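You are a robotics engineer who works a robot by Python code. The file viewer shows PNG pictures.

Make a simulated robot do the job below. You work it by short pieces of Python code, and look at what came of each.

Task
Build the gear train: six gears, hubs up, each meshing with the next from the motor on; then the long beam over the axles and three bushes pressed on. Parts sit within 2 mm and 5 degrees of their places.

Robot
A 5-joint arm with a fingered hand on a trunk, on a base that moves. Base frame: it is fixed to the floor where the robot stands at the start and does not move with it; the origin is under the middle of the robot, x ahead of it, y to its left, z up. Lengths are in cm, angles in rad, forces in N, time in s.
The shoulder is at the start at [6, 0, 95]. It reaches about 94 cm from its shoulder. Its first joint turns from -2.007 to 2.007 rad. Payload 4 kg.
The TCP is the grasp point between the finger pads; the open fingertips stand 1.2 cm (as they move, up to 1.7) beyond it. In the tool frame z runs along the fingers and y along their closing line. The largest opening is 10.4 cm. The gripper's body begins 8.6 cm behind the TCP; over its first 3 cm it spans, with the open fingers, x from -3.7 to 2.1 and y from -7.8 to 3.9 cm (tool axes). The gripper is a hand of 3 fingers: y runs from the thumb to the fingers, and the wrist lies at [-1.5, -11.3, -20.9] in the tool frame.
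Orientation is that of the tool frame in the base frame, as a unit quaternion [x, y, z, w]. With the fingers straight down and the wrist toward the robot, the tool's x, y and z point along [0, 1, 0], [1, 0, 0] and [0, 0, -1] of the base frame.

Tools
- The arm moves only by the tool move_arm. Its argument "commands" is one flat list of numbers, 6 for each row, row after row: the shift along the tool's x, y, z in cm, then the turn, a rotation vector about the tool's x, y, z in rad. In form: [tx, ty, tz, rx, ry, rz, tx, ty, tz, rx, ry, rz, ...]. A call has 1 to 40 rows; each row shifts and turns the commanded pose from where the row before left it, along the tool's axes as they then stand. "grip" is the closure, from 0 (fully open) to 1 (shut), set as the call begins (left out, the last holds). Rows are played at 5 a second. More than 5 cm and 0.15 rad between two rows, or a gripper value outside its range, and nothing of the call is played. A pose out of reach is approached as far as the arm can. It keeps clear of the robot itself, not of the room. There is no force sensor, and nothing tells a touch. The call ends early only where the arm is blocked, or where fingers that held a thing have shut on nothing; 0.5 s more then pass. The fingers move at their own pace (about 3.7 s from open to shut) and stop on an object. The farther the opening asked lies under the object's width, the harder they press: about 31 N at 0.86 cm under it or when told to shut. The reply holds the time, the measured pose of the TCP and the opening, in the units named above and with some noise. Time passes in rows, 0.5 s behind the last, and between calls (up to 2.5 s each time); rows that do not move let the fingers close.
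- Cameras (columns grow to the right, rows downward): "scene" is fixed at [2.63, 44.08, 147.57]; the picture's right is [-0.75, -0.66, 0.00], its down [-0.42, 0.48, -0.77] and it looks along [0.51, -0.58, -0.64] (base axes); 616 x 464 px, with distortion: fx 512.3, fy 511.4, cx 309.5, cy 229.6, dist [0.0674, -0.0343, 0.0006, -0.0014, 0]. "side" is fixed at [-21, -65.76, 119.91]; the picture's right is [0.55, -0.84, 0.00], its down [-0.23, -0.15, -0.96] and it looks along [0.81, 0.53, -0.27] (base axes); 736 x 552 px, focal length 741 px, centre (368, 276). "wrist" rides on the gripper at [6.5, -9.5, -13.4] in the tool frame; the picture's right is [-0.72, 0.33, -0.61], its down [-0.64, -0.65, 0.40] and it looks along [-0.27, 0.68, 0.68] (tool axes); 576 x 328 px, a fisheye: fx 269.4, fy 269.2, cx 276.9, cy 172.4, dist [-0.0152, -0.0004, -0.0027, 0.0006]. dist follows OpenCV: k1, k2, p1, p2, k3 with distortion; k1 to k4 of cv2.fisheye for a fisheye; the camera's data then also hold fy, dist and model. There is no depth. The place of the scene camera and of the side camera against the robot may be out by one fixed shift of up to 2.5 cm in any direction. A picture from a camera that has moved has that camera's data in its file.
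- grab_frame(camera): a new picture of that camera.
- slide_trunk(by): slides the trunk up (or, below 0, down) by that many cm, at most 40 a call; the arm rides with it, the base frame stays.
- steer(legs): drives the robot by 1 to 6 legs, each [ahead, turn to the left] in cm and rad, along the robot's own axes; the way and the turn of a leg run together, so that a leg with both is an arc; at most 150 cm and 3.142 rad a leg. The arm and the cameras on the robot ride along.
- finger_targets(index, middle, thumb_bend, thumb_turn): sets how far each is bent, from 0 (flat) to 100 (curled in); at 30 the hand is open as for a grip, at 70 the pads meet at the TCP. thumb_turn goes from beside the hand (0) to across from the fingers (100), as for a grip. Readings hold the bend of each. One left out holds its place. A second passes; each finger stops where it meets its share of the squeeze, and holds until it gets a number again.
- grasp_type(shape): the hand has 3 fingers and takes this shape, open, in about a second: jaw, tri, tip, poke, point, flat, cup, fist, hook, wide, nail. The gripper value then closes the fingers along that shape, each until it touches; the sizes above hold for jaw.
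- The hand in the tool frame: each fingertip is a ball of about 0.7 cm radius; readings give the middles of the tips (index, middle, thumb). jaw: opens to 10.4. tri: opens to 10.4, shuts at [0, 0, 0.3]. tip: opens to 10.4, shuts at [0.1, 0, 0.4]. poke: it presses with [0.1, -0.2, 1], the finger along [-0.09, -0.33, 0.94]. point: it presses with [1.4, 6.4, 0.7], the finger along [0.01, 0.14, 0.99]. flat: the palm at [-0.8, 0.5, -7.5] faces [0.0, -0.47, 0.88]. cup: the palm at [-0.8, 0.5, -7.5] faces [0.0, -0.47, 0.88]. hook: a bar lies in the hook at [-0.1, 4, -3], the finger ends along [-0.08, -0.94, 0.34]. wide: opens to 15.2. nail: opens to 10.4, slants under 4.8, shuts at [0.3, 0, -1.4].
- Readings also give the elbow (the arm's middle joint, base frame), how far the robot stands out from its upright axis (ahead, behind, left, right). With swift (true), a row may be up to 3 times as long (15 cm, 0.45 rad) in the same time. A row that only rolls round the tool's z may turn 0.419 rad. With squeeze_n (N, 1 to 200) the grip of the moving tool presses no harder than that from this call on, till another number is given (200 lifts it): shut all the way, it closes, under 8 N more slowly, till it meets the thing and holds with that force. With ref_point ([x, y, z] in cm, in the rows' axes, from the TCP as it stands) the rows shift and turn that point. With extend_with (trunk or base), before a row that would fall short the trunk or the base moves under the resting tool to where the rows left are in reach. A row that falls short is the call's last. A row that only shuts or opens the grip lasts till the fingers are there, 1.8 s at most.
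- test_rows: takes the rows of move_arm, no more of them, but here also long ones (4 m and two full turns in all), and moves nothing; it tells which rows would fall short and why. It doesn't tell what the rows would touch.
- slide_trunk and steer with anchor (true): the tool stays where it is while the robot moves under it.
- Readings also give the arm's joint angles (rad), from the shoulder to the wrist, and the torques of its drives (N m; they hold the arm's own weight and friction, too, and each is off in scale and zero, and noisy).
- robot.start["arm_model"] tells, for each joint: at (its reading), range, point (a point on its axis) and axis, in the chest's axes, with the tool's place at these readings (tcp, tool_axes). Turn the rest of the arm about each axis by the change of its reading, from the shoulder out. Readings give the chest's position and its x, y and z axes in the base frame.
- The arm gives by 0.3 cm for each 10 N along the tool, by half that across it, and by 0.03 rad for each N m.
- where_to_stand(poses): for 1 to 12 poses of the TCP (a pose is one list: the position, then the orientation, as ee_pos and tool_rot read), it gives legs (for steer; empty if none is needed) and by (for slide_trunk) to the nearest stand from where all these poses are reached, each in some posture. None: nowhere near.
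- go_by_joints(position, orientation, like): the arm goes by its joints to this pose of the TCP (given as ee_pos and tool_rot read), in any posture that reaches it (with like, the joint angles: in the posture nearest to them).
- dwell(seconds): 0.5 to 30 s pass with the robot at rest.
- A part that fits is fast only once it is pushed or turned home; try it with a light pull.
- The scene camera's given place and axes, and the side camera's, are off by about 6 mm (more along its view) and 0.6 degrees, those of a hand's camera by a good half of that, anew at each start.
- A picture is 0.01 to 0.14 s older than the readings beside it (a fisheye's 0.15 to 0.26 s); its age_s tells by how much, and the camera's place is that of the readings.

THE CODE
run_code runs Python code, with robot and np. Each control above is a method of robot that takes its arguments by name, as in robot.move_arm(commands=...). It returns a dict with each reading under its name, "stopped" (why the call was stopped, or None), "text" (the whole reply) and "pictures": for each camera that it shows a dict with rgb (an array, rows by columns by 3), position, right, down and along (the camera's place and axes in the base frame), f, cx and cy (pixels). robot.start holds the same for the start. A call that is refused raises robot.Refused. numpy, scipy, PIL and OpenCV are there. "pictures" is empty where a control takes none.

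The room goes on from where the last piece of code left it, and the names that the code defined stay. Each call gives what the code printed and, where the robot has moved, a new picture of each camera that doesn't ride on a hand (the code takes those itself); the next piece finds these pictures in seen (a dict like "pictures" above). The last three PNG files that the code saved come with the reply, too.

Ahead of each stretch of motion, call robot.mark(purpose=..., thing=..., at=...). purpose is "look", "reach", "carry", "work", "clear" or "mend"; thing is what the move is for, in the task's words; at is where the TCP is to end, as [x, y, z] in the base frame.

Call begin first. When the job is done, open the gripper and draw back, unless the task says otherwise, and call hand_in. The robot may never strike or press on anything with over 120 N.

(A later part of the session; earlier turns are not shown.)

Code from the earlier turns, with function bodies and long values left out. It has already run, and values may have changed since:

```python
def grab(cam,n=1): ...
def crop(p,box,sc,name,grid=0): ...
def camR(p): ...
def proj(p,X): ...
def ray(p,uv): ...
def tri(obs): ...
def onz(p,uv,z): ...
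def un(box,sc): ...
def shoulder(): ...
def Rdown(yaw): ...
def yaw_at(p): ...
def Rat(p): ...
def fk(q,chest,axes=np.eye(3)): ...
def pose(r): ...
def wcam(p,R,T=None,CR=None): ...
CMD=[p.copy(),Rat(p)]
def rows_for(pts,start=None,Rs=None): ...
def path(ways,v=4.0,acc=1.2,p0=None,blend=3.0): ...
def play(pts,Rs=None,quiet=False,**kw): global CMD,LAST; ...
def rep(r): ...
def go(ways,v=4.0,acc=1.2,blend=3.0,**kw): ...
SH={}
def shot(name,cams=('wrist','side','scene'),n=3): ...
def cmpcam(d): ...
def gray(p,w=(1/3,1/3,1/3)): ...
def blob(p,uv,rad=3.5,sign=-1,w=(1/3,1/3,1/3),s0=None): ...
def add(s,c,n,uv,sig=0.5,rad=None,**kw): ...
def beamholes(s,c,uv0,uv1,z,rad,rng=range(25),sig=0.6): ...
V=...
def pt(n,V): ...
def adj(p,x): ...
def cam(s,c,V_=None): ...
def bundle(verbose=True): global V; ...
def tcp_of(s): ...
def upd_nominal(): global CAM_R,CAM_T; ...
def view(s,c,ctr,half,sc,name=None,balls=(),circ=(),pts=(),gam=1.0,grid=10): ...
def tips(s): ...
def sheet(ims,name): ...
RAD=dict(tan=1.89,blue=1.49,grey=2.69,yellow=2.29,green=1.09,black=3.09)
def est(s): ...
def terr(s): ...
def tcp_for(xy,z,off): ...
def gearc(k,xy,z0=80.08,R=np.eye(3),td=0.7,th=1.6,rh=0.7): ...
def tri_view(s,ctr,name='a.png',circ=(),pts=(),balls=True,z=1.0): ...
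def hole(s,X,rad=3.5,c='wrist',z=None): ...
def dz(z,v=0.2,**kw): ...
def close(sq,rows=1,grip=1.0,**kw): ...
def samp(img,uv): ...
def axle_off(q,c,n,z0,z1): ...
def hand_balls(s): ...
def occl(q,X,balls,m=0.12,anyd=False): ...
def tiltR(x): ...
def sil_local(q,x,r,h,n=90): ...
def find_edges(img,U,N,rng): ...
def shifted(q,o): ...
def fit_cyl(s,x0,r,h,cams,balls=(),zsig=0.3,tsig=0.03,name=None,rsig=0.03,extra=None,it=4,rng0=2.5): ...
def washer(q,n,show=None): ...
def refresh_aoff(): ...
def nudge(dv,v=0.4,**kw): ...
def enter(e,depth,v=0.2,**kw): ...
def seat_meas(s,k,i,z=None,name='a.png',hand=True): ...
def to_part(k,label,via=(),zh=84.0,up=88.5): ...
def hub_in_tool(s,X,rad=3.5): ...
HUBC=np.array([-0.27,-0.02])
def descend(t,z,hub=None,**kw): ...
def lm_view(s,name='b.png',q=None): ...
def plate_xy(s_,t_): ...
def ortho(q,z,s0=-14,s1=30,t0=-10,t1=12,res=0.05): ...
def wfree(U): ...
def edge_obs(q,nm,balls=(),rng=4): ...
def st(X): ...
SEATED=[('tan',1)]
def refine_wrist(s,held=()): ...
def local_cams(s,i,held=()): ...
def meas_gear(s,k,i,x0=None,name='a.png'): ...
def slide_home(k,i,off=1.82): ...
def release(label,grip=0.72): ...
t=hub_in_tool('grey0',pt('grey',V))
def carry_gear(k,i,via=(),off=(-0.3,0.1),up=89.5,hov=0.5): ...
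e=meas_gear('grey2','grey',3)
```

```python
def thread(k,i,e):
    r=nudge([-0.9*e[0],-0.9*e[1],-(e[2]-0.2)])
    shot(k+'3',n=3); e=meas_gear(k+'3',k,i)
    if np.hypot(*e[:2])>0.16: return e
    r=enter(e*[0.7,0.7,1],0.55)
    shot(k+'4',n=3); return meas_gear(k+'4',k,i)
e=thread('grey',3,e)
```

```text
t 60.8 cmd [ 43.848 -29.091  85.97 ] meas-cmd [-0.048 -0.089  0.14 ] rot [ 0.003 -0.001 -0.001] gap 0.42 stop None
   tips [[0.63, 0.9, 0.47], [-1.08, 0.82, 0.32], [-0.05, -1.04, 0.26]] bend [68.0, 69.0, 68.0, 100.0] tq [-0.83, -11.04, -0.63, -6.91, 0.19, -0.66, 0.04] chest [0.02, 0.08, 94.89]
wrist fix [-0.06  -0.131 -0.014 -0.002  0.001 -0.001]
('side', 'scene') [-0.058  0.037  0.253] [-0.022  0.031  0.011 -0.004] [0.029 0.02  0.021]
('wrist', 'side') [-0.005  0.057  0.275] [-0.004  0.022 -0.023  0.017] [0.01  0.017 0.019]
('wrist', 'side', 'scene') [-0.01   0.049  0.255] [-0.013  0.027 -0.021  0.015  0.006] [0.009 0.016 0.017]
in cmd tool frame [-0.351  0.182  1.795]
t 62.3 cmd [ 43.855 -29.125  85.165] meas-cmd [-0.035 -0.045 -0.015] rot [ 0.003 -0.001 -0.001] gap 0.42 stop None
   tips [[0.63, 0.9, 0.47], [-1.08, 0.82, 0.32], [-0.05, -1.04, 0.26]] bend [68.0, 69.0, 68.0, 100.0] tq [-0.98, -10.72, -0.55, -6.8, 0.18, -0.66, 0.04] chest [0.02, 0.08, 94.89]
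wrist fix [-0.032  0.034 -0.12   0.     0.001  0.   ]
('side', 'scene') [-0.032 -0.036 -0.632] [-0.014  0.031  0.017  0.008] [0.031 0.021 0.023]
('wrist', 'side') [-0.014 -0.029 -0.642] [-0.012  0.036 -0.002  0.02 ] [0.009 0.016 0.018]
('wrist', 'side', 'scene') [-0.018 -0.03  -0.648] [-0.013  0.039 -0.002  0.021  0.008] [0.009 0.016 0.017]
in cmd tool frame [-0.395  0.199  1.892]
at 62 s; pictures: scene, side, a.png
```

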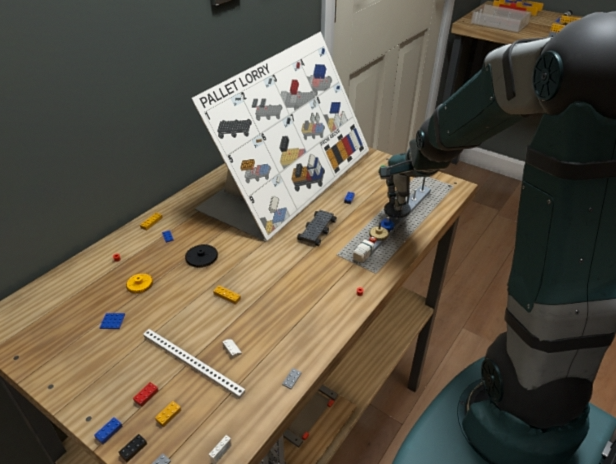

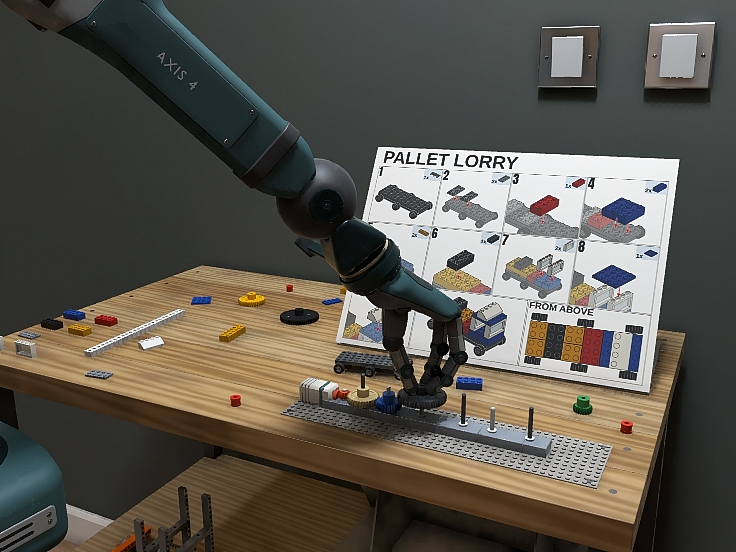

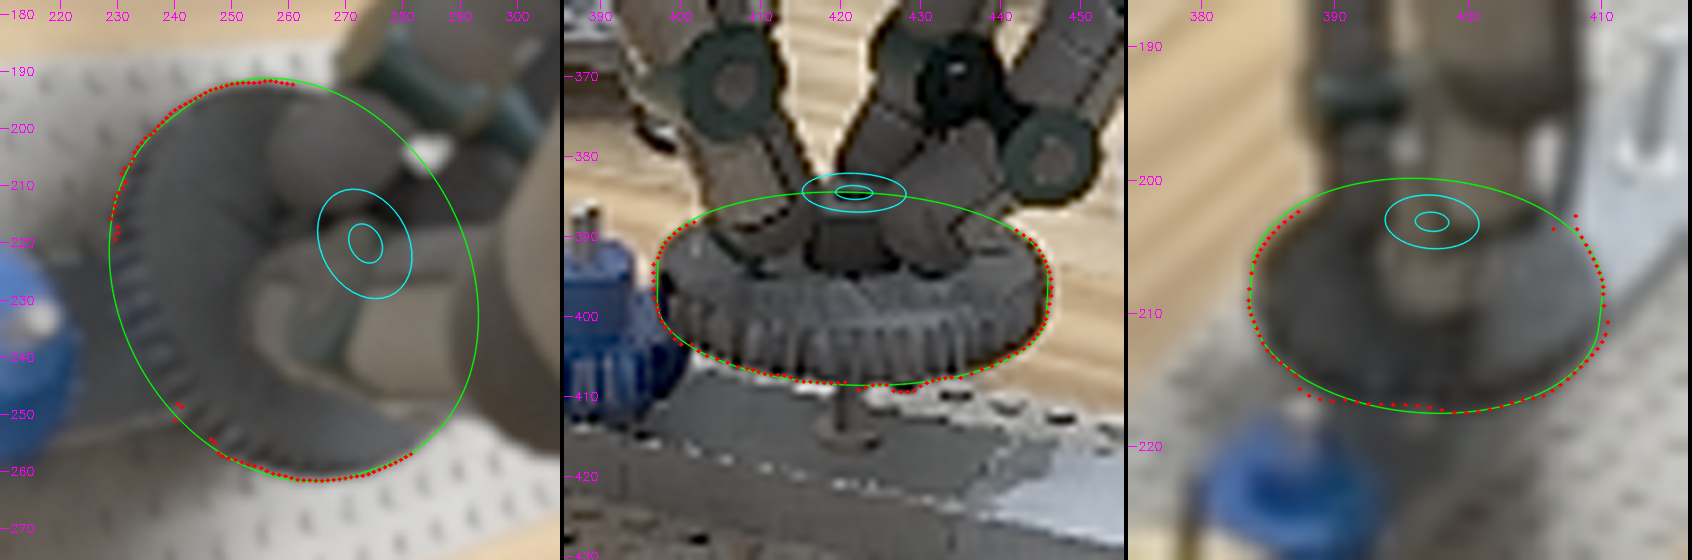

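```python
h=slide_home('grey',3,1.85)
```

```text
t 64.4 cmd [ 43.855 -29.125  83.709] meas-cmd [ 0.045  0.015 -0.009] rot [ 0.003 -0.001 -0.001] gap 0.43 stop None
   tips [[0.55, 0.75, 0.39], [-1.17, 0.94, 0.41], [-0.08, -1.08, 0.21]] bend [69.0, 68.0, 68.0, 100.0] tq [-1.1, -11.54, -0.5, -6.49, 0.2, -0.62, 0.03] chest [0.01, 0.08, 94.89]
above washer [-0.017  0.004  0.373] tilt [0.01  0.001]
t 65.6 cmd [ 43.855 -29.125  83.355] meas-cmd [0.035 0.035 0.015] rot [ 0.003 -0.001 -0.001] gap 0.43 stop None
   tips [[0.55, 0.75, 0.39], [-1.17, 0.94, 0.41], [0.09, -1.13, 0.34]] bend [69.0, 69.0, 68.0, 100.0] tq [-1.4, -10.16, -0.72, -5.68, 0.19, -0.18, 0.03] chest [0.01, 0.08, 94.89]
above washer [-0.006 -0.003  0.077] tilt [-0.015 -0.002]
at 66 s; pictures: scene, side, a.png, b.png
```

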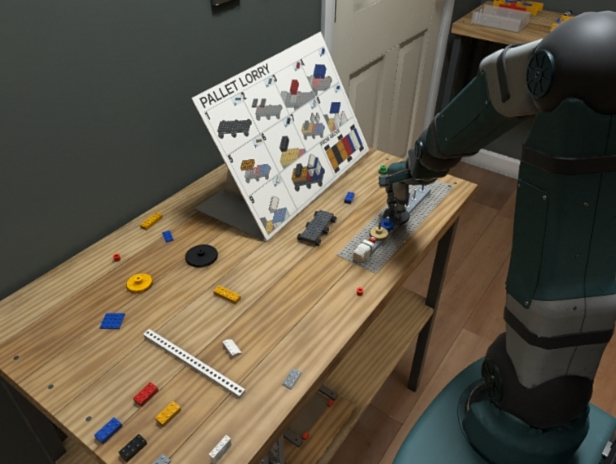

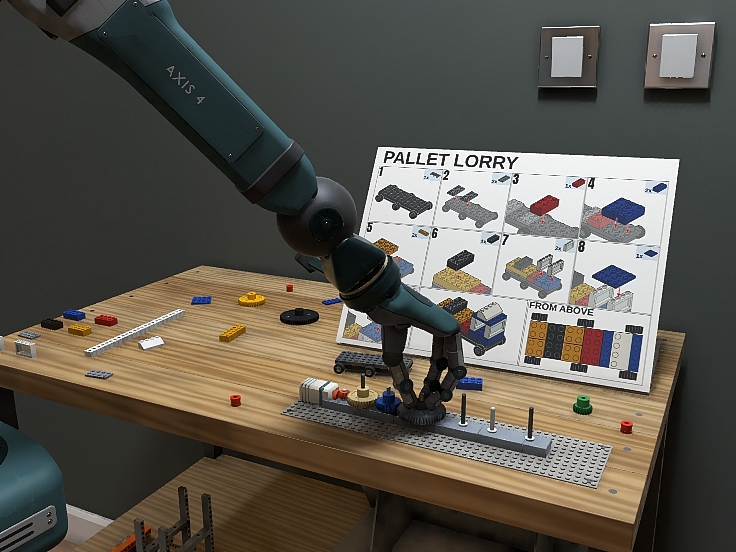

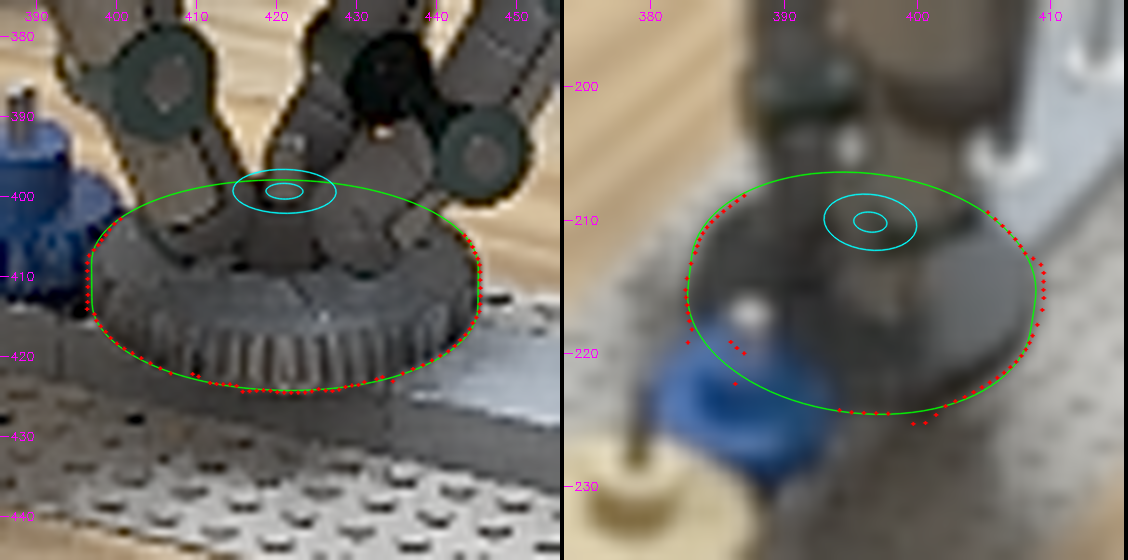

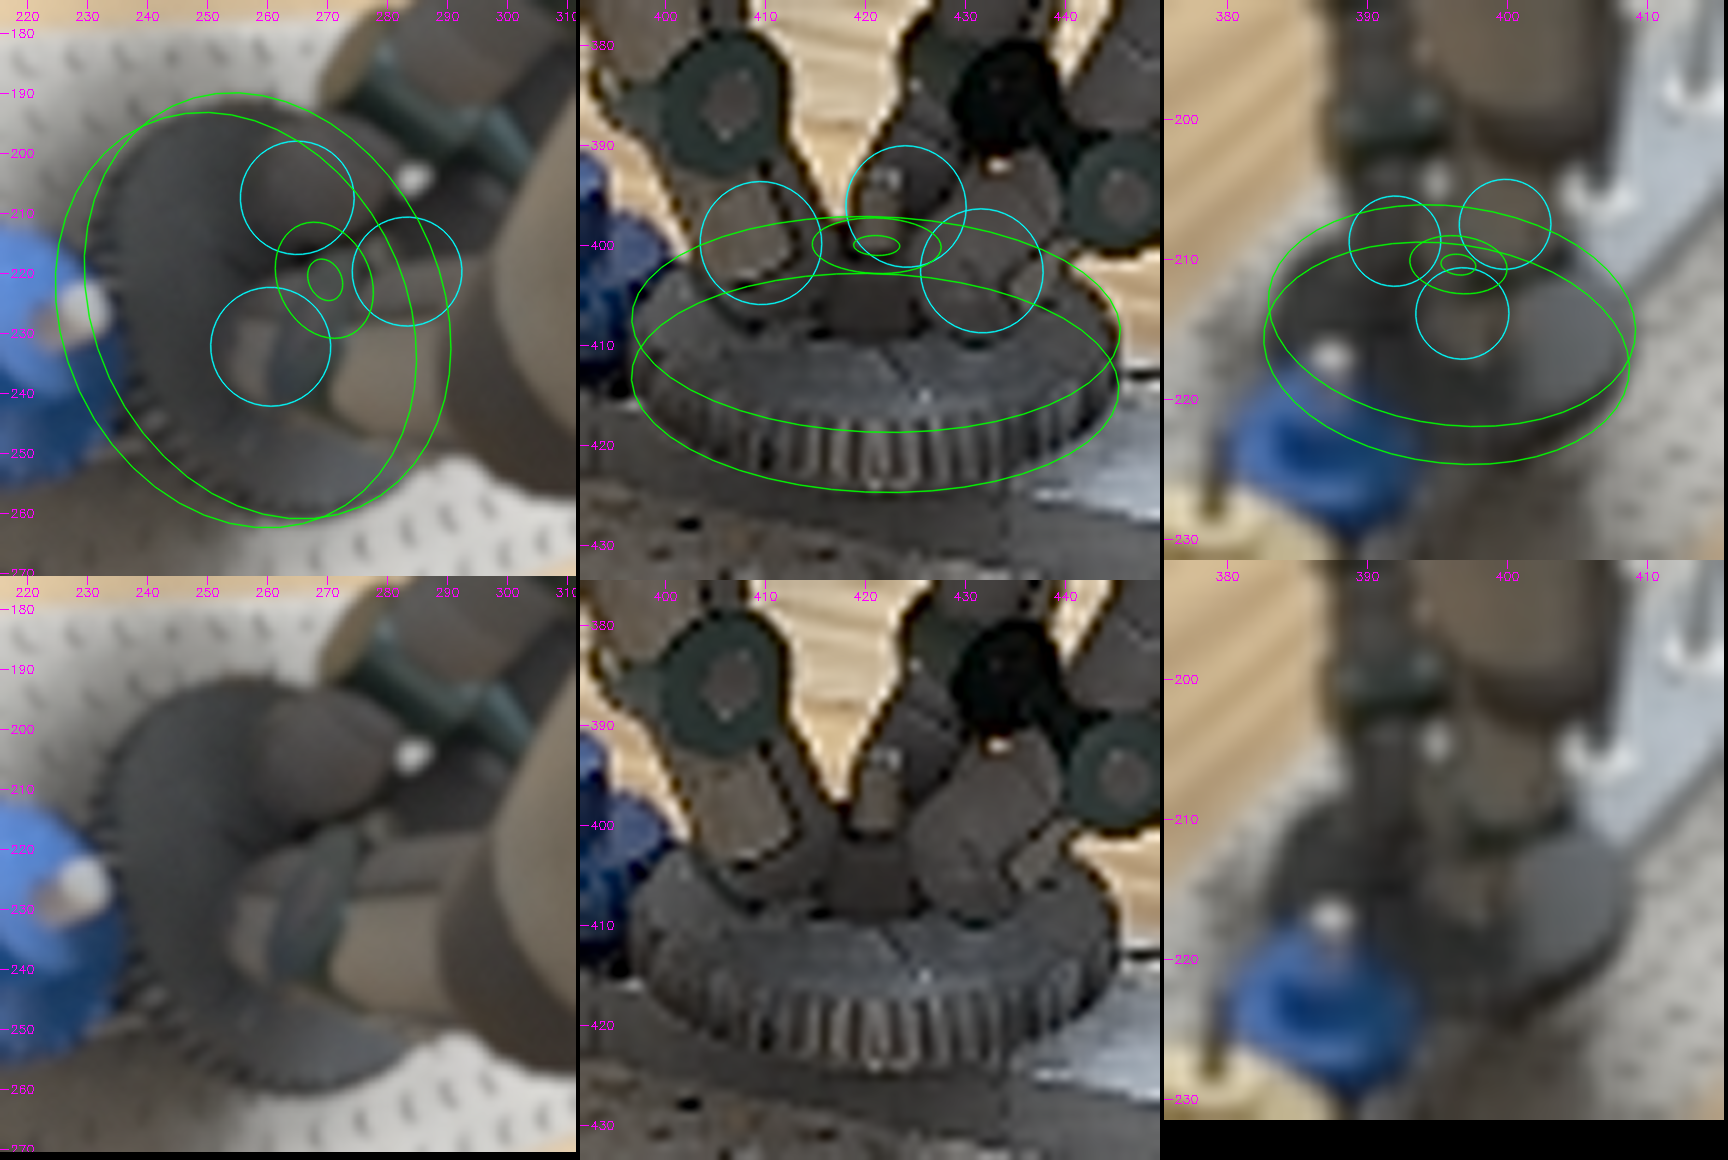

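```python
Sc,Dc=cam('w0','scene'),cam('w0','side')
for a,b in(((266,240),(336,343)),((192,97),(378,147)),((321,32),(680,160)),((370,152),(650,394))): print(tri([(Sc,a),(Dc,b)]))
SEATED.append(('grey',3))
r=release('grey gear')
r=to_part('yellow','yellow gear',via=[[48,-8,90],[55,6,89.5]])
d=shot('yellow0'); print(terr('yellow0'))
seat_meas('yellow0','grey',3,81.55,None,hand=False)
t=hub_in_tool('yellow0',pt('yellow',V))
tri_view('yellow0',pt('yellow',V)+[0,0,.7],circ=gearc('yellow',V['yellow']))
crop(d['wrist'],None,2,'b.png',20)
```

```text
(array([59.194, -7.291, 80.301]), [0.10354425991173243, 0.10354425991175048])
(array([ 73.764,  -5.227, 106.524]), [0.0865055174609886, 0.0865055174609806])
(array([ 79.588, -46.833, 106.391]), [0.042853302709524387, 0.042853302709532075])
(array([ 64.589, -48.927,  80.218]), [0.25838022568702357, 0.2583802256870218])
t 67.9 cmd [ 43.855 -29.125  83.505] meas-cmd [ 0.065 -0.225  0.055] rot [ 0.003 -0.001 -0.001] gap 2.93 stop None
   tips [[0.6, 2.18, 0.38], [-1.11, 2.07, 0.29], [0.02, -2.01, 0.19]] bend [59.0, 60.0, 59.0, 100.0] tq [-0.99, -11.32, -0.53, -6.51, 0.2, -0.64, 0.05] chest [0.02, 0.08, 94.89]
t 72.3 cmd [67.468 16.4   84.   ] meas-cmd [0.082 0.09  0.06 ] rot [ 0.001  0.002 -0.002] gap 2.68 stop None
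   tips [[0.62, 2.01, 0.38], [-1.13, 2.2, 0.34], [-0.04, -2.2, 0.3]] bend [59.0, 58.0, 60.0, 100.0] tq [-1.19, -17.47, -0.61, -7.19, 0.18, -0.63, 0.08] chest [0.02, 0.09, 94.89]
[-0.012  0.04  -0.01 ]
above washer [ 0.01  -0.011  0.094] tilt [ 0.006 -0.008]
hub seen in tool frame [-0.413  0.913  2.312] px [260.473 221.1  ] world [0.868 0.069 0.   ]
at 72 s; pictures: scene, side, a.png, b.png
```

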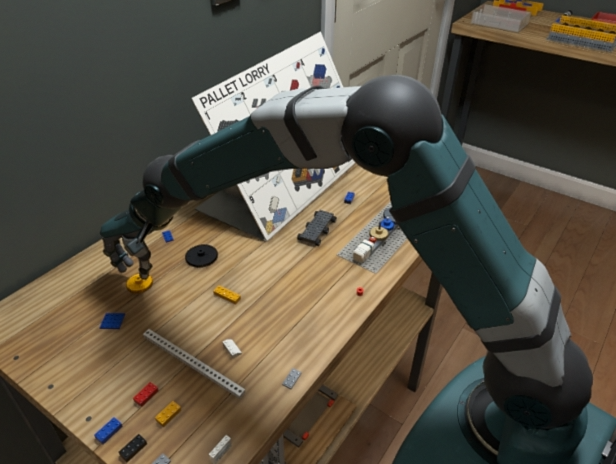

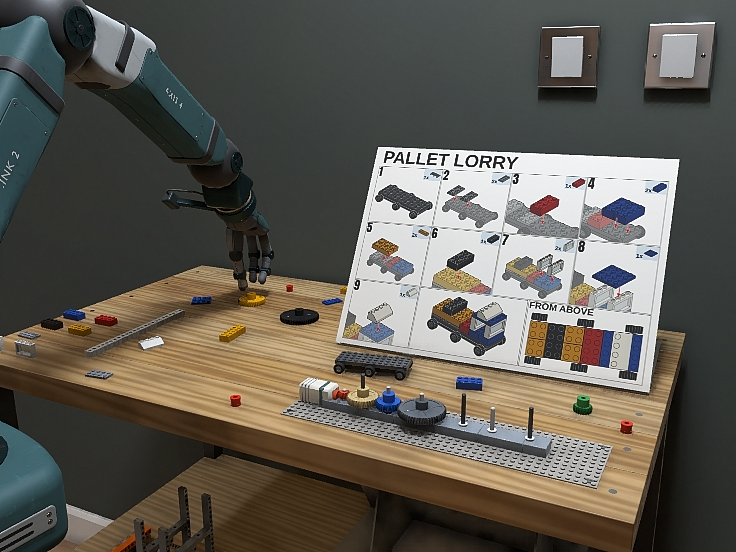

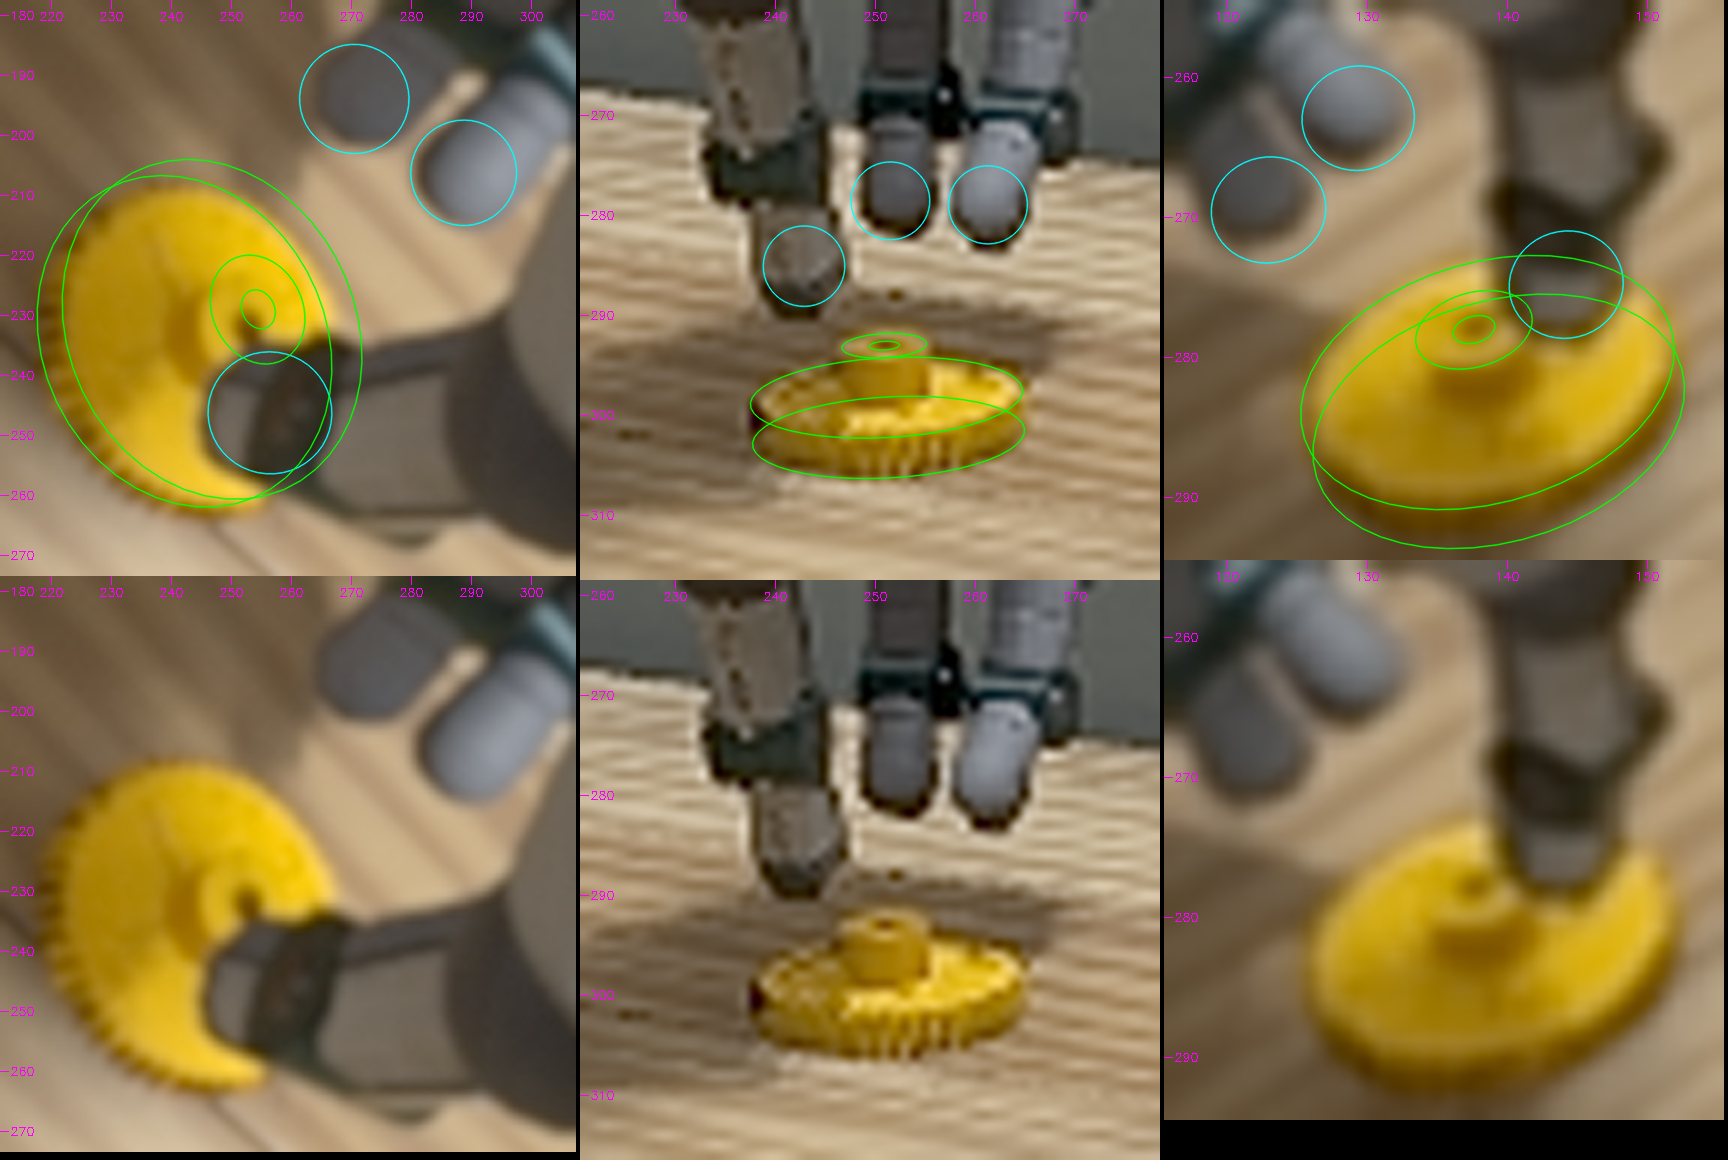

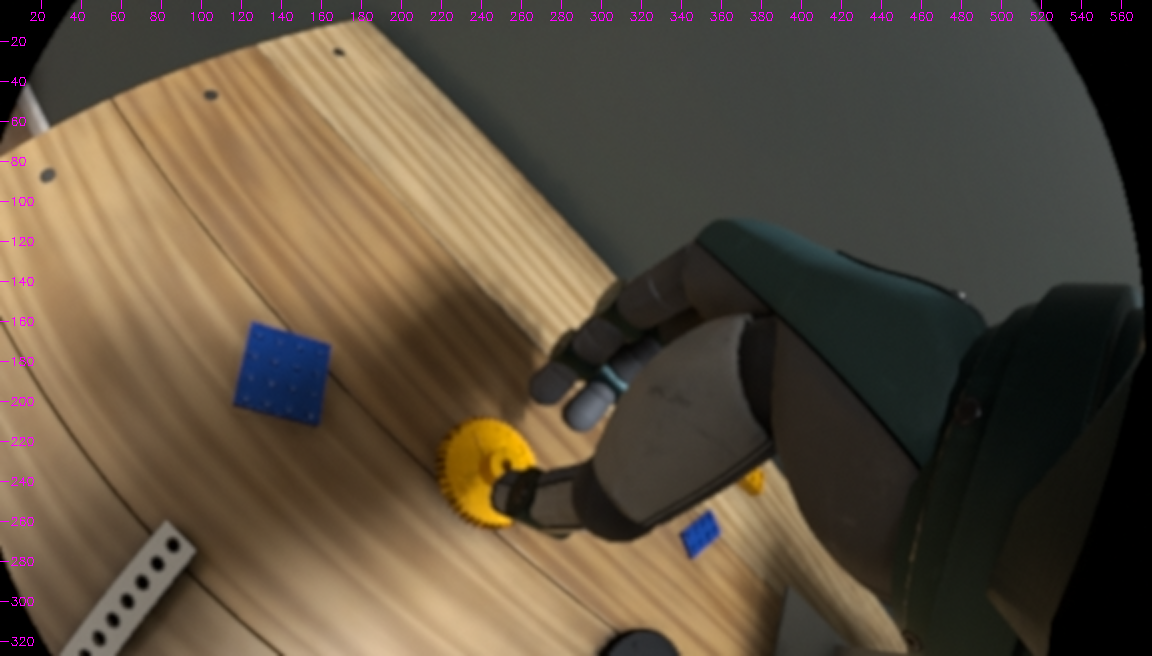

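```python
def hub_px(s,uv,z):
    p,R=tcp_of(s); o,dd=ray(cam(s,'wrist'),uv); o=R.T@(o-p); dd=R.T@dd; t=o+dd*((CMD[0][2]+0.06-z)-o[2])/dd[2]; print('hub in tool',t); return t
t=hub_px('yellow0',(252.6,232),81.73)
t[:2]=HUBC+0.7*(t[:2]-HUBC)
r=descend(t,81.95)
r=close(4)
d=shot('yellow1')
tri_view('yellow1',pt('yellow',V),circ=gearc('yellow',V['yellow']),z=1.1)
```

```text
hub in tool [-0.224 -0.283  2.33 ]
t 73.8 cmd [67.282 16.388 81.95 ] meas-cmd [ 0.128 -0.028  0.05 ] rot [ 0.003  0.    -0.002] gap 2.71 stop None
   tips [[0.62, 2.01, 0.38], [-1.04, 2.14, 0.32], [-0.04, -2.2, 0.3]] bend [59.0, 59.0, 60.0, 100.0] tq [-0.64, -16.98, -0.61, -7.01, 0.17, -0.44, 0.0] chest [0.02, 0.09, 94.89]
t 75.6 cmd [67.282 16.388 81.95 ] meas-cmd [ 0.098 -0.048  0.   ] rot [ 0.001  0.002 -0.002] gap 1.63 stop None
   tips [[0.57, 1.36, 0.32], [-1.18, 0.79, 0.3], [0.05, -1.63, 0.23]] bend [66.0, 70.0, 62.0, 100.0] tq [-1.05, -17.34, -0.59, -7.23, 0.17, -0.64, 0.04] chest [0.02, 0.09, 94.89]
at 76 s; pictures: scene, side, a.png
```

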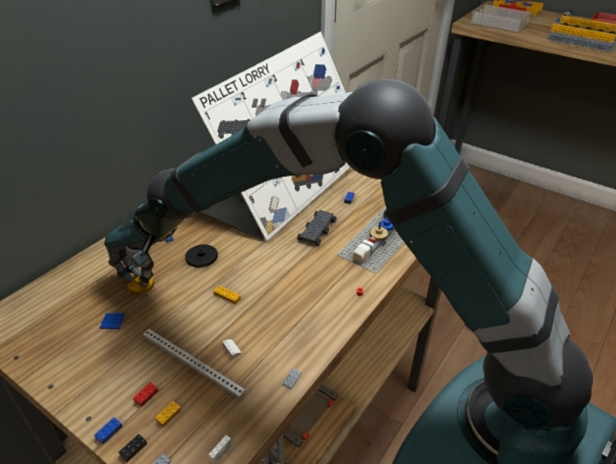

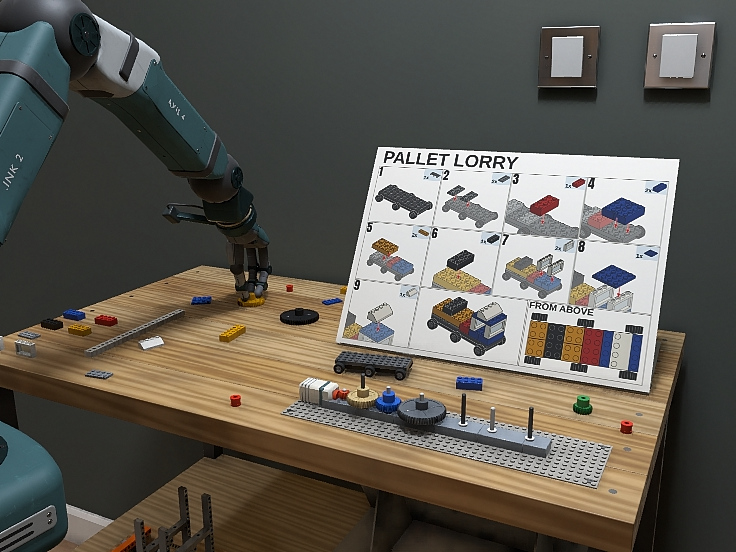

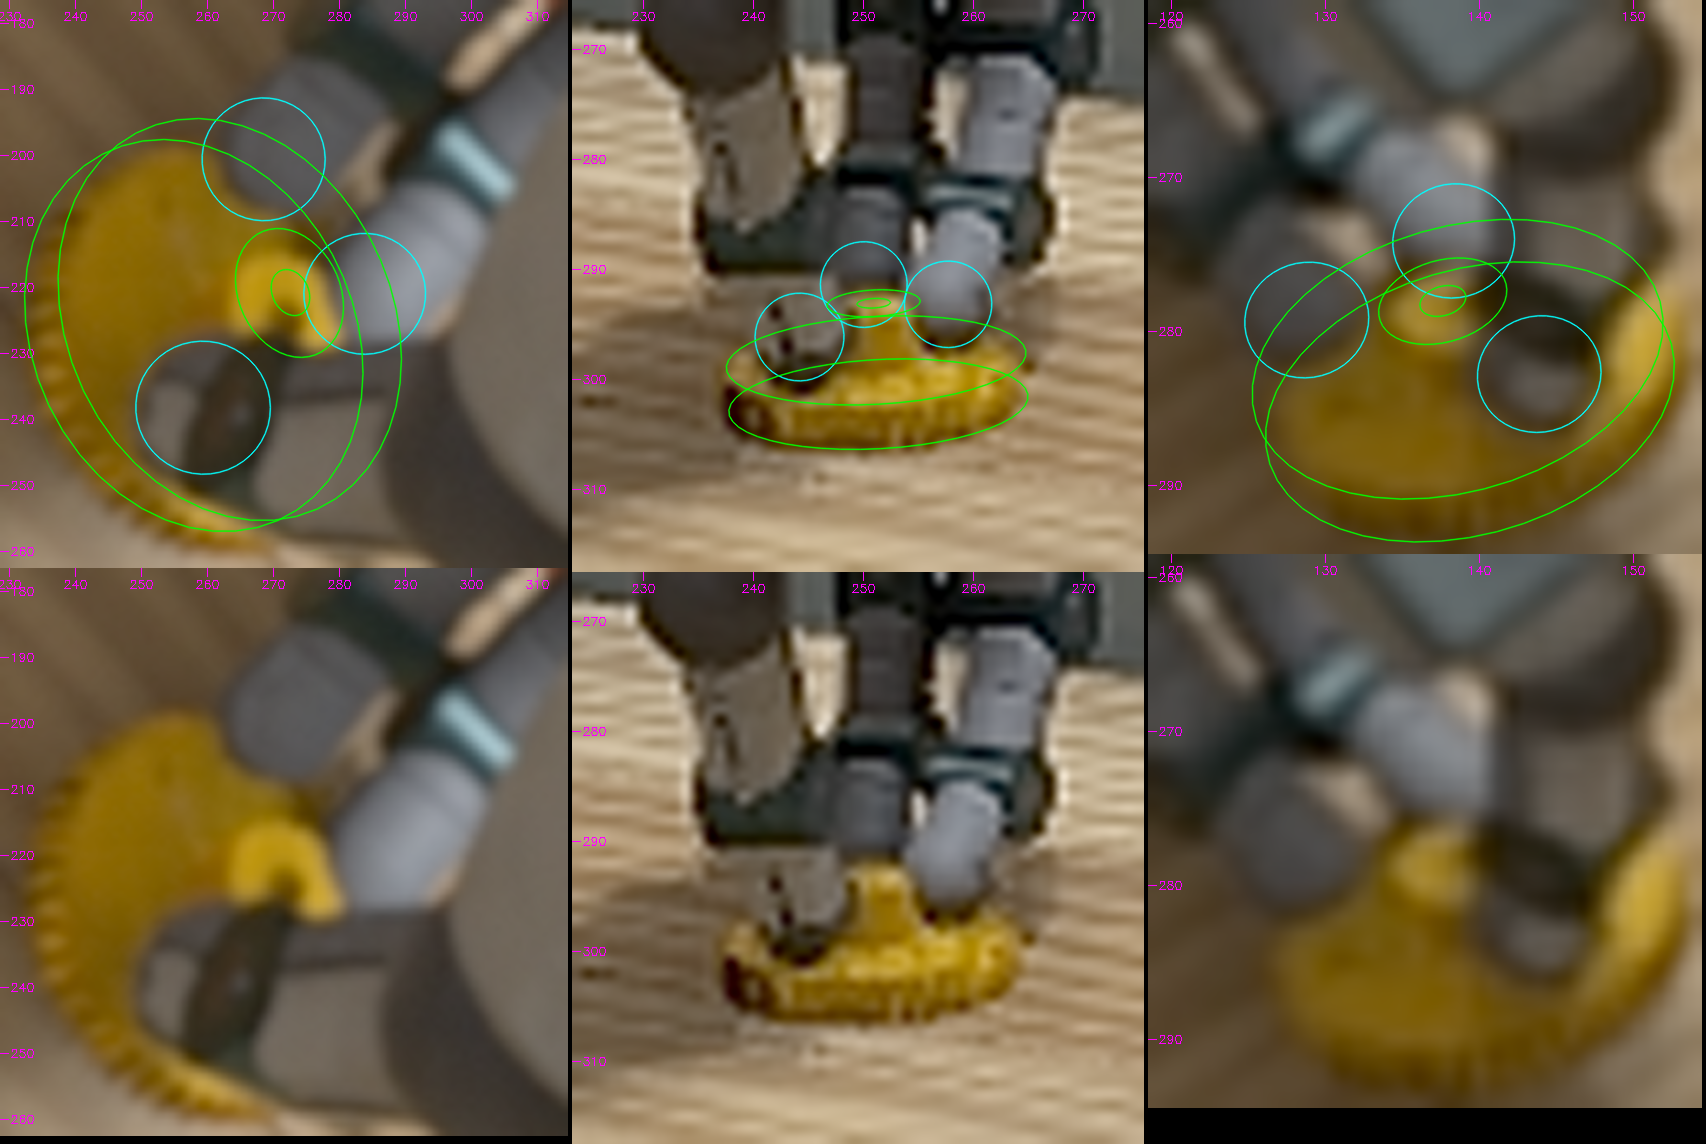

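```python
r=play([CMD[0]+[0,0,0.03]]+[CMD[0]+[0,0,0.06]]*4,grip=1.0,squeeze_n=8)
d=shot('yellow1b')
tri_view('yellow1b',pt('yellow',V),circ=gearc('yellow',V['yellow']),z=1.1)
```

```text
t 77.0 cmd [67.282 16.388 82.01 ] meas-cmd [-0.002  0.072  0.03 ] rot [ 0.001  0.002 -0.002] gap 0.6 stop None
   tips [[0.6, 0.9, 0.31], [-1.13, 0.43, 0.42], [0.23, -1.48, 0.33]] bend [69.0, 70.0, 65.0, 100.0] tq [-1.01, -17.21, -0.7, -7.09, 0.2, -0.46, 0.01] chest [0.01, 0.09, 94.89]
at 77 s; pictures: scene, side, a.png
```

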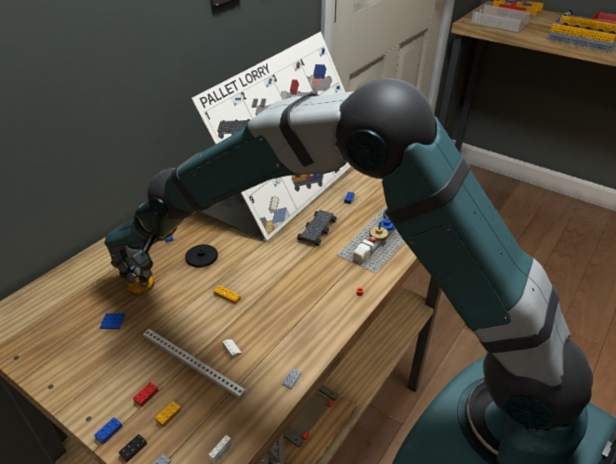

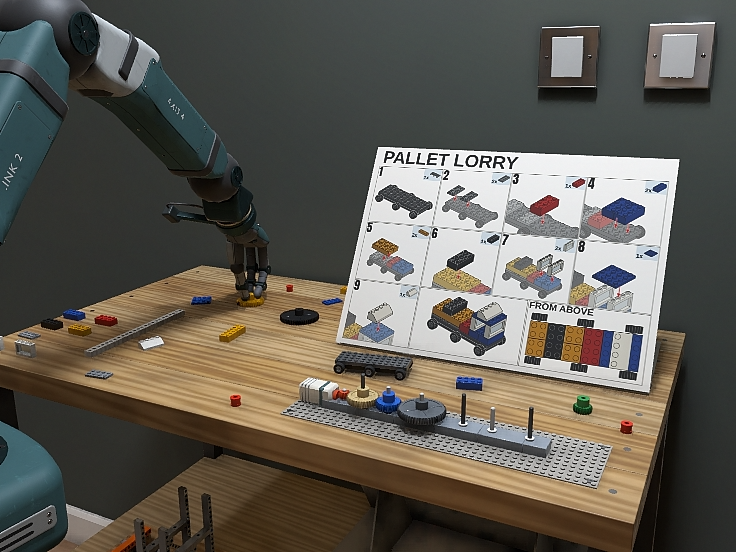

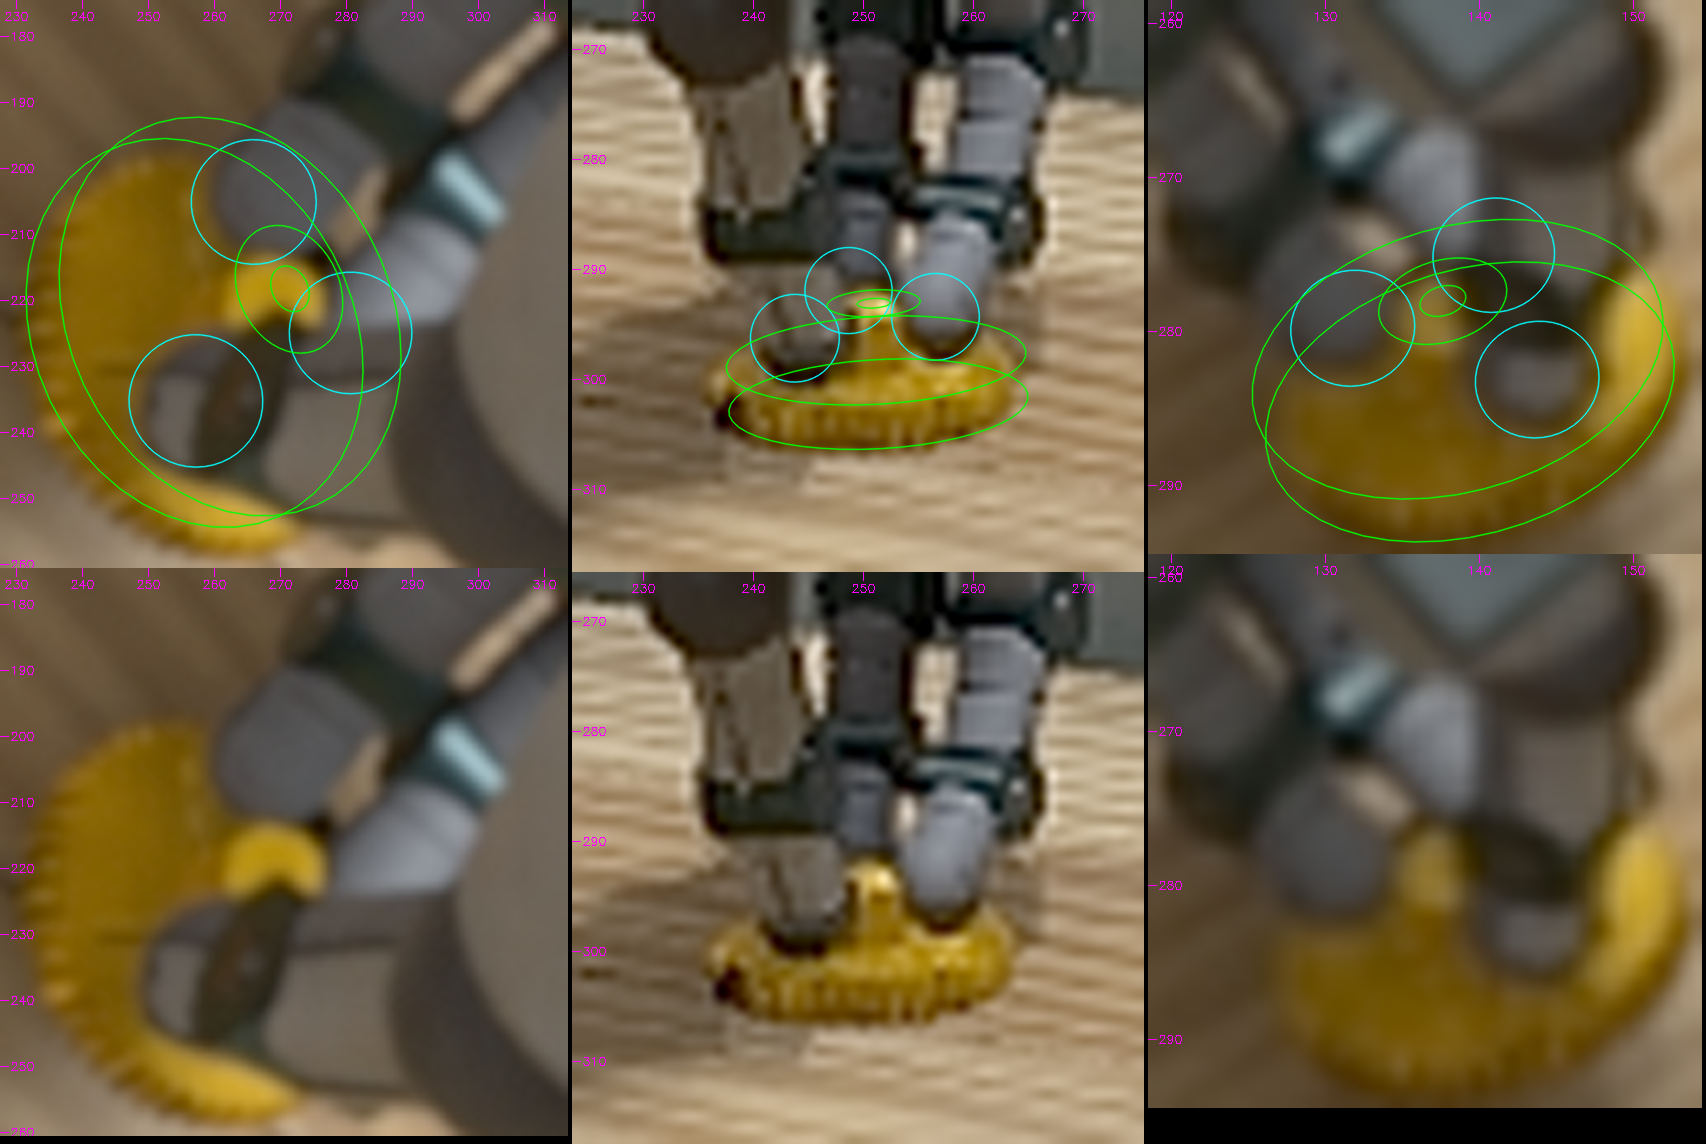

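```python
robot.mark(purpose='carry',thing='yellow gear',at=list(np.r_[pt('a4t',V)[:2],83.3]))
def held_check(s,k,xy,z0):
    x,sd=fit_cyl(s,np.r_[xy[:2],z0],RAD[k]-.07,0.6,dict(side=cam(s,'side'),scene=cam(s,'scene'),wrist=cam(s,'wrist')),hand_balls(s),name='b.png',tsig=0.04)
    c=SH[s]['cmd']; o=c[1].T@(x[:3]-c[0]); print('held',o,'tilt',x[3:5]); return o,x[3:5]
r=go([CMD[0]+[0,0,1.2]],v=0.6,acc=0.3)
shot('yellow1c',n=2); o,tl=held_check('yellow1c','yellow',CMD[0]+CMD[1]@[-.1,-.1,0],81.28)
if r['finger_gap']>0.3 and abs(o[2]-1.9)<0.3 and np.abs(tl).max()<0.08:
    r=carry_gear('yellow',4,via=[[55,6,89.5],[48,-8,90]],off=o[:2]+[-0.08,0.03])
    d=shot('yellow2',n=4); e=meas_gear('yellow2','yellow',4)
```

```text
t 78.3 cmd [67.282 16.388 83.21 ] meas-cmd [-0.062 -0.038 -0.02 ] rot [ 0.001  0.002 -0.002] gap 0.55 stop None
   tips [[0.6, 0.9, 0.31], [-1.05, 0.52, 0.46], [0.06, -1.37, 0.35]] bend [69.0, 70.0, 65.0, 100.0] tq [-1.02, -17.92, -0.42, -7.53, 0.15, -0.58, 0.05] chest [0.02, 0.09, 94.89]
held [-0.278 -0.212  1.956] tilt [0.042 0.028]
t 81.8 cmd [ 44.654 -34.164  87.167] meas-cmd [ 2.986 22.864  2.693] rot [0.003 0.003 0.449] gap 0.0 stop stopped in row 16: the held thing left the tool; the commanded pose is now the measured one
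   tips [[0.59, 0.41, 0.41], [-1.13, 0.26, 0.44], [-0.04, -0.7, 0.29]] bend [70.0, 71.0, 70.0, 100.0] tq [-0.72, -7.44, -0.59, -7.73, 0.2, -0.66, 0.03] chest [0.03, 0.09, 94.89]
t: 81.8
ee_pos: [47.64, -11.3, 89.86]
tool_rot: [0.806, 0.592, -0.001, -0.002]
finger_gap: 0.0
shape: jaw
bend: [70.0, 71.0, 70.0, 100.0]
fingertips: [[0.59, 0.41, 0.41], [-1.13, 0.26, 0.44], [-0.04, -0.7, 0.29]]
joint angles: [0.304, -0.073, 0.0, 2.283, 0.0, 0.29, 0.002]
joint torques: [-0.72, -7.44, -0.59, -7.73, 0.2, -0.66, 0.03]
elbow: [7.31, -0.52, 129.1]
joints allow a turn about the tool's z of: [0.0, 0.0]
trunk travel left (down, up): [-46.3, 52.7]
robot x, y, heading: [-0.42, 0.24, -0.0]
stands out: [51.9, 28.6, 32.6, 32.6]
chest position: [0.03, 0.09, 94.89]
chest axes: [[1.0, 0.0, -0.0001], [0.0, 1.0, -0.0002], [0.0001, 0.0002, 1.0]]
stopped in row 16: the held thing left the tool; the commanded pose is now the measured one
wrist fix [ 0.013 -0.126  0.03  -0.003 -0.    -0.   ]
('side', 'scene') [0.577 0.241 0.159] [-0.01   0.008 -0.011 -0.013] [0.057 0.035 0.029]
('wrist', 'side') [0.978 0.182 0.032] [-0.022 -0.009  0.032  0.004] [0.026 0.031 0.016]
('wrist', 'side', 'scene') [0.998 0.072 0.041] [-0.025 -0.009  0.03  -0.008  0.022] [0.026 0.033 0.017]
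in cmd tool frame [0.378 0.497 2.299]
at 82 s; pictures: scene, side, b.png, a.png
```

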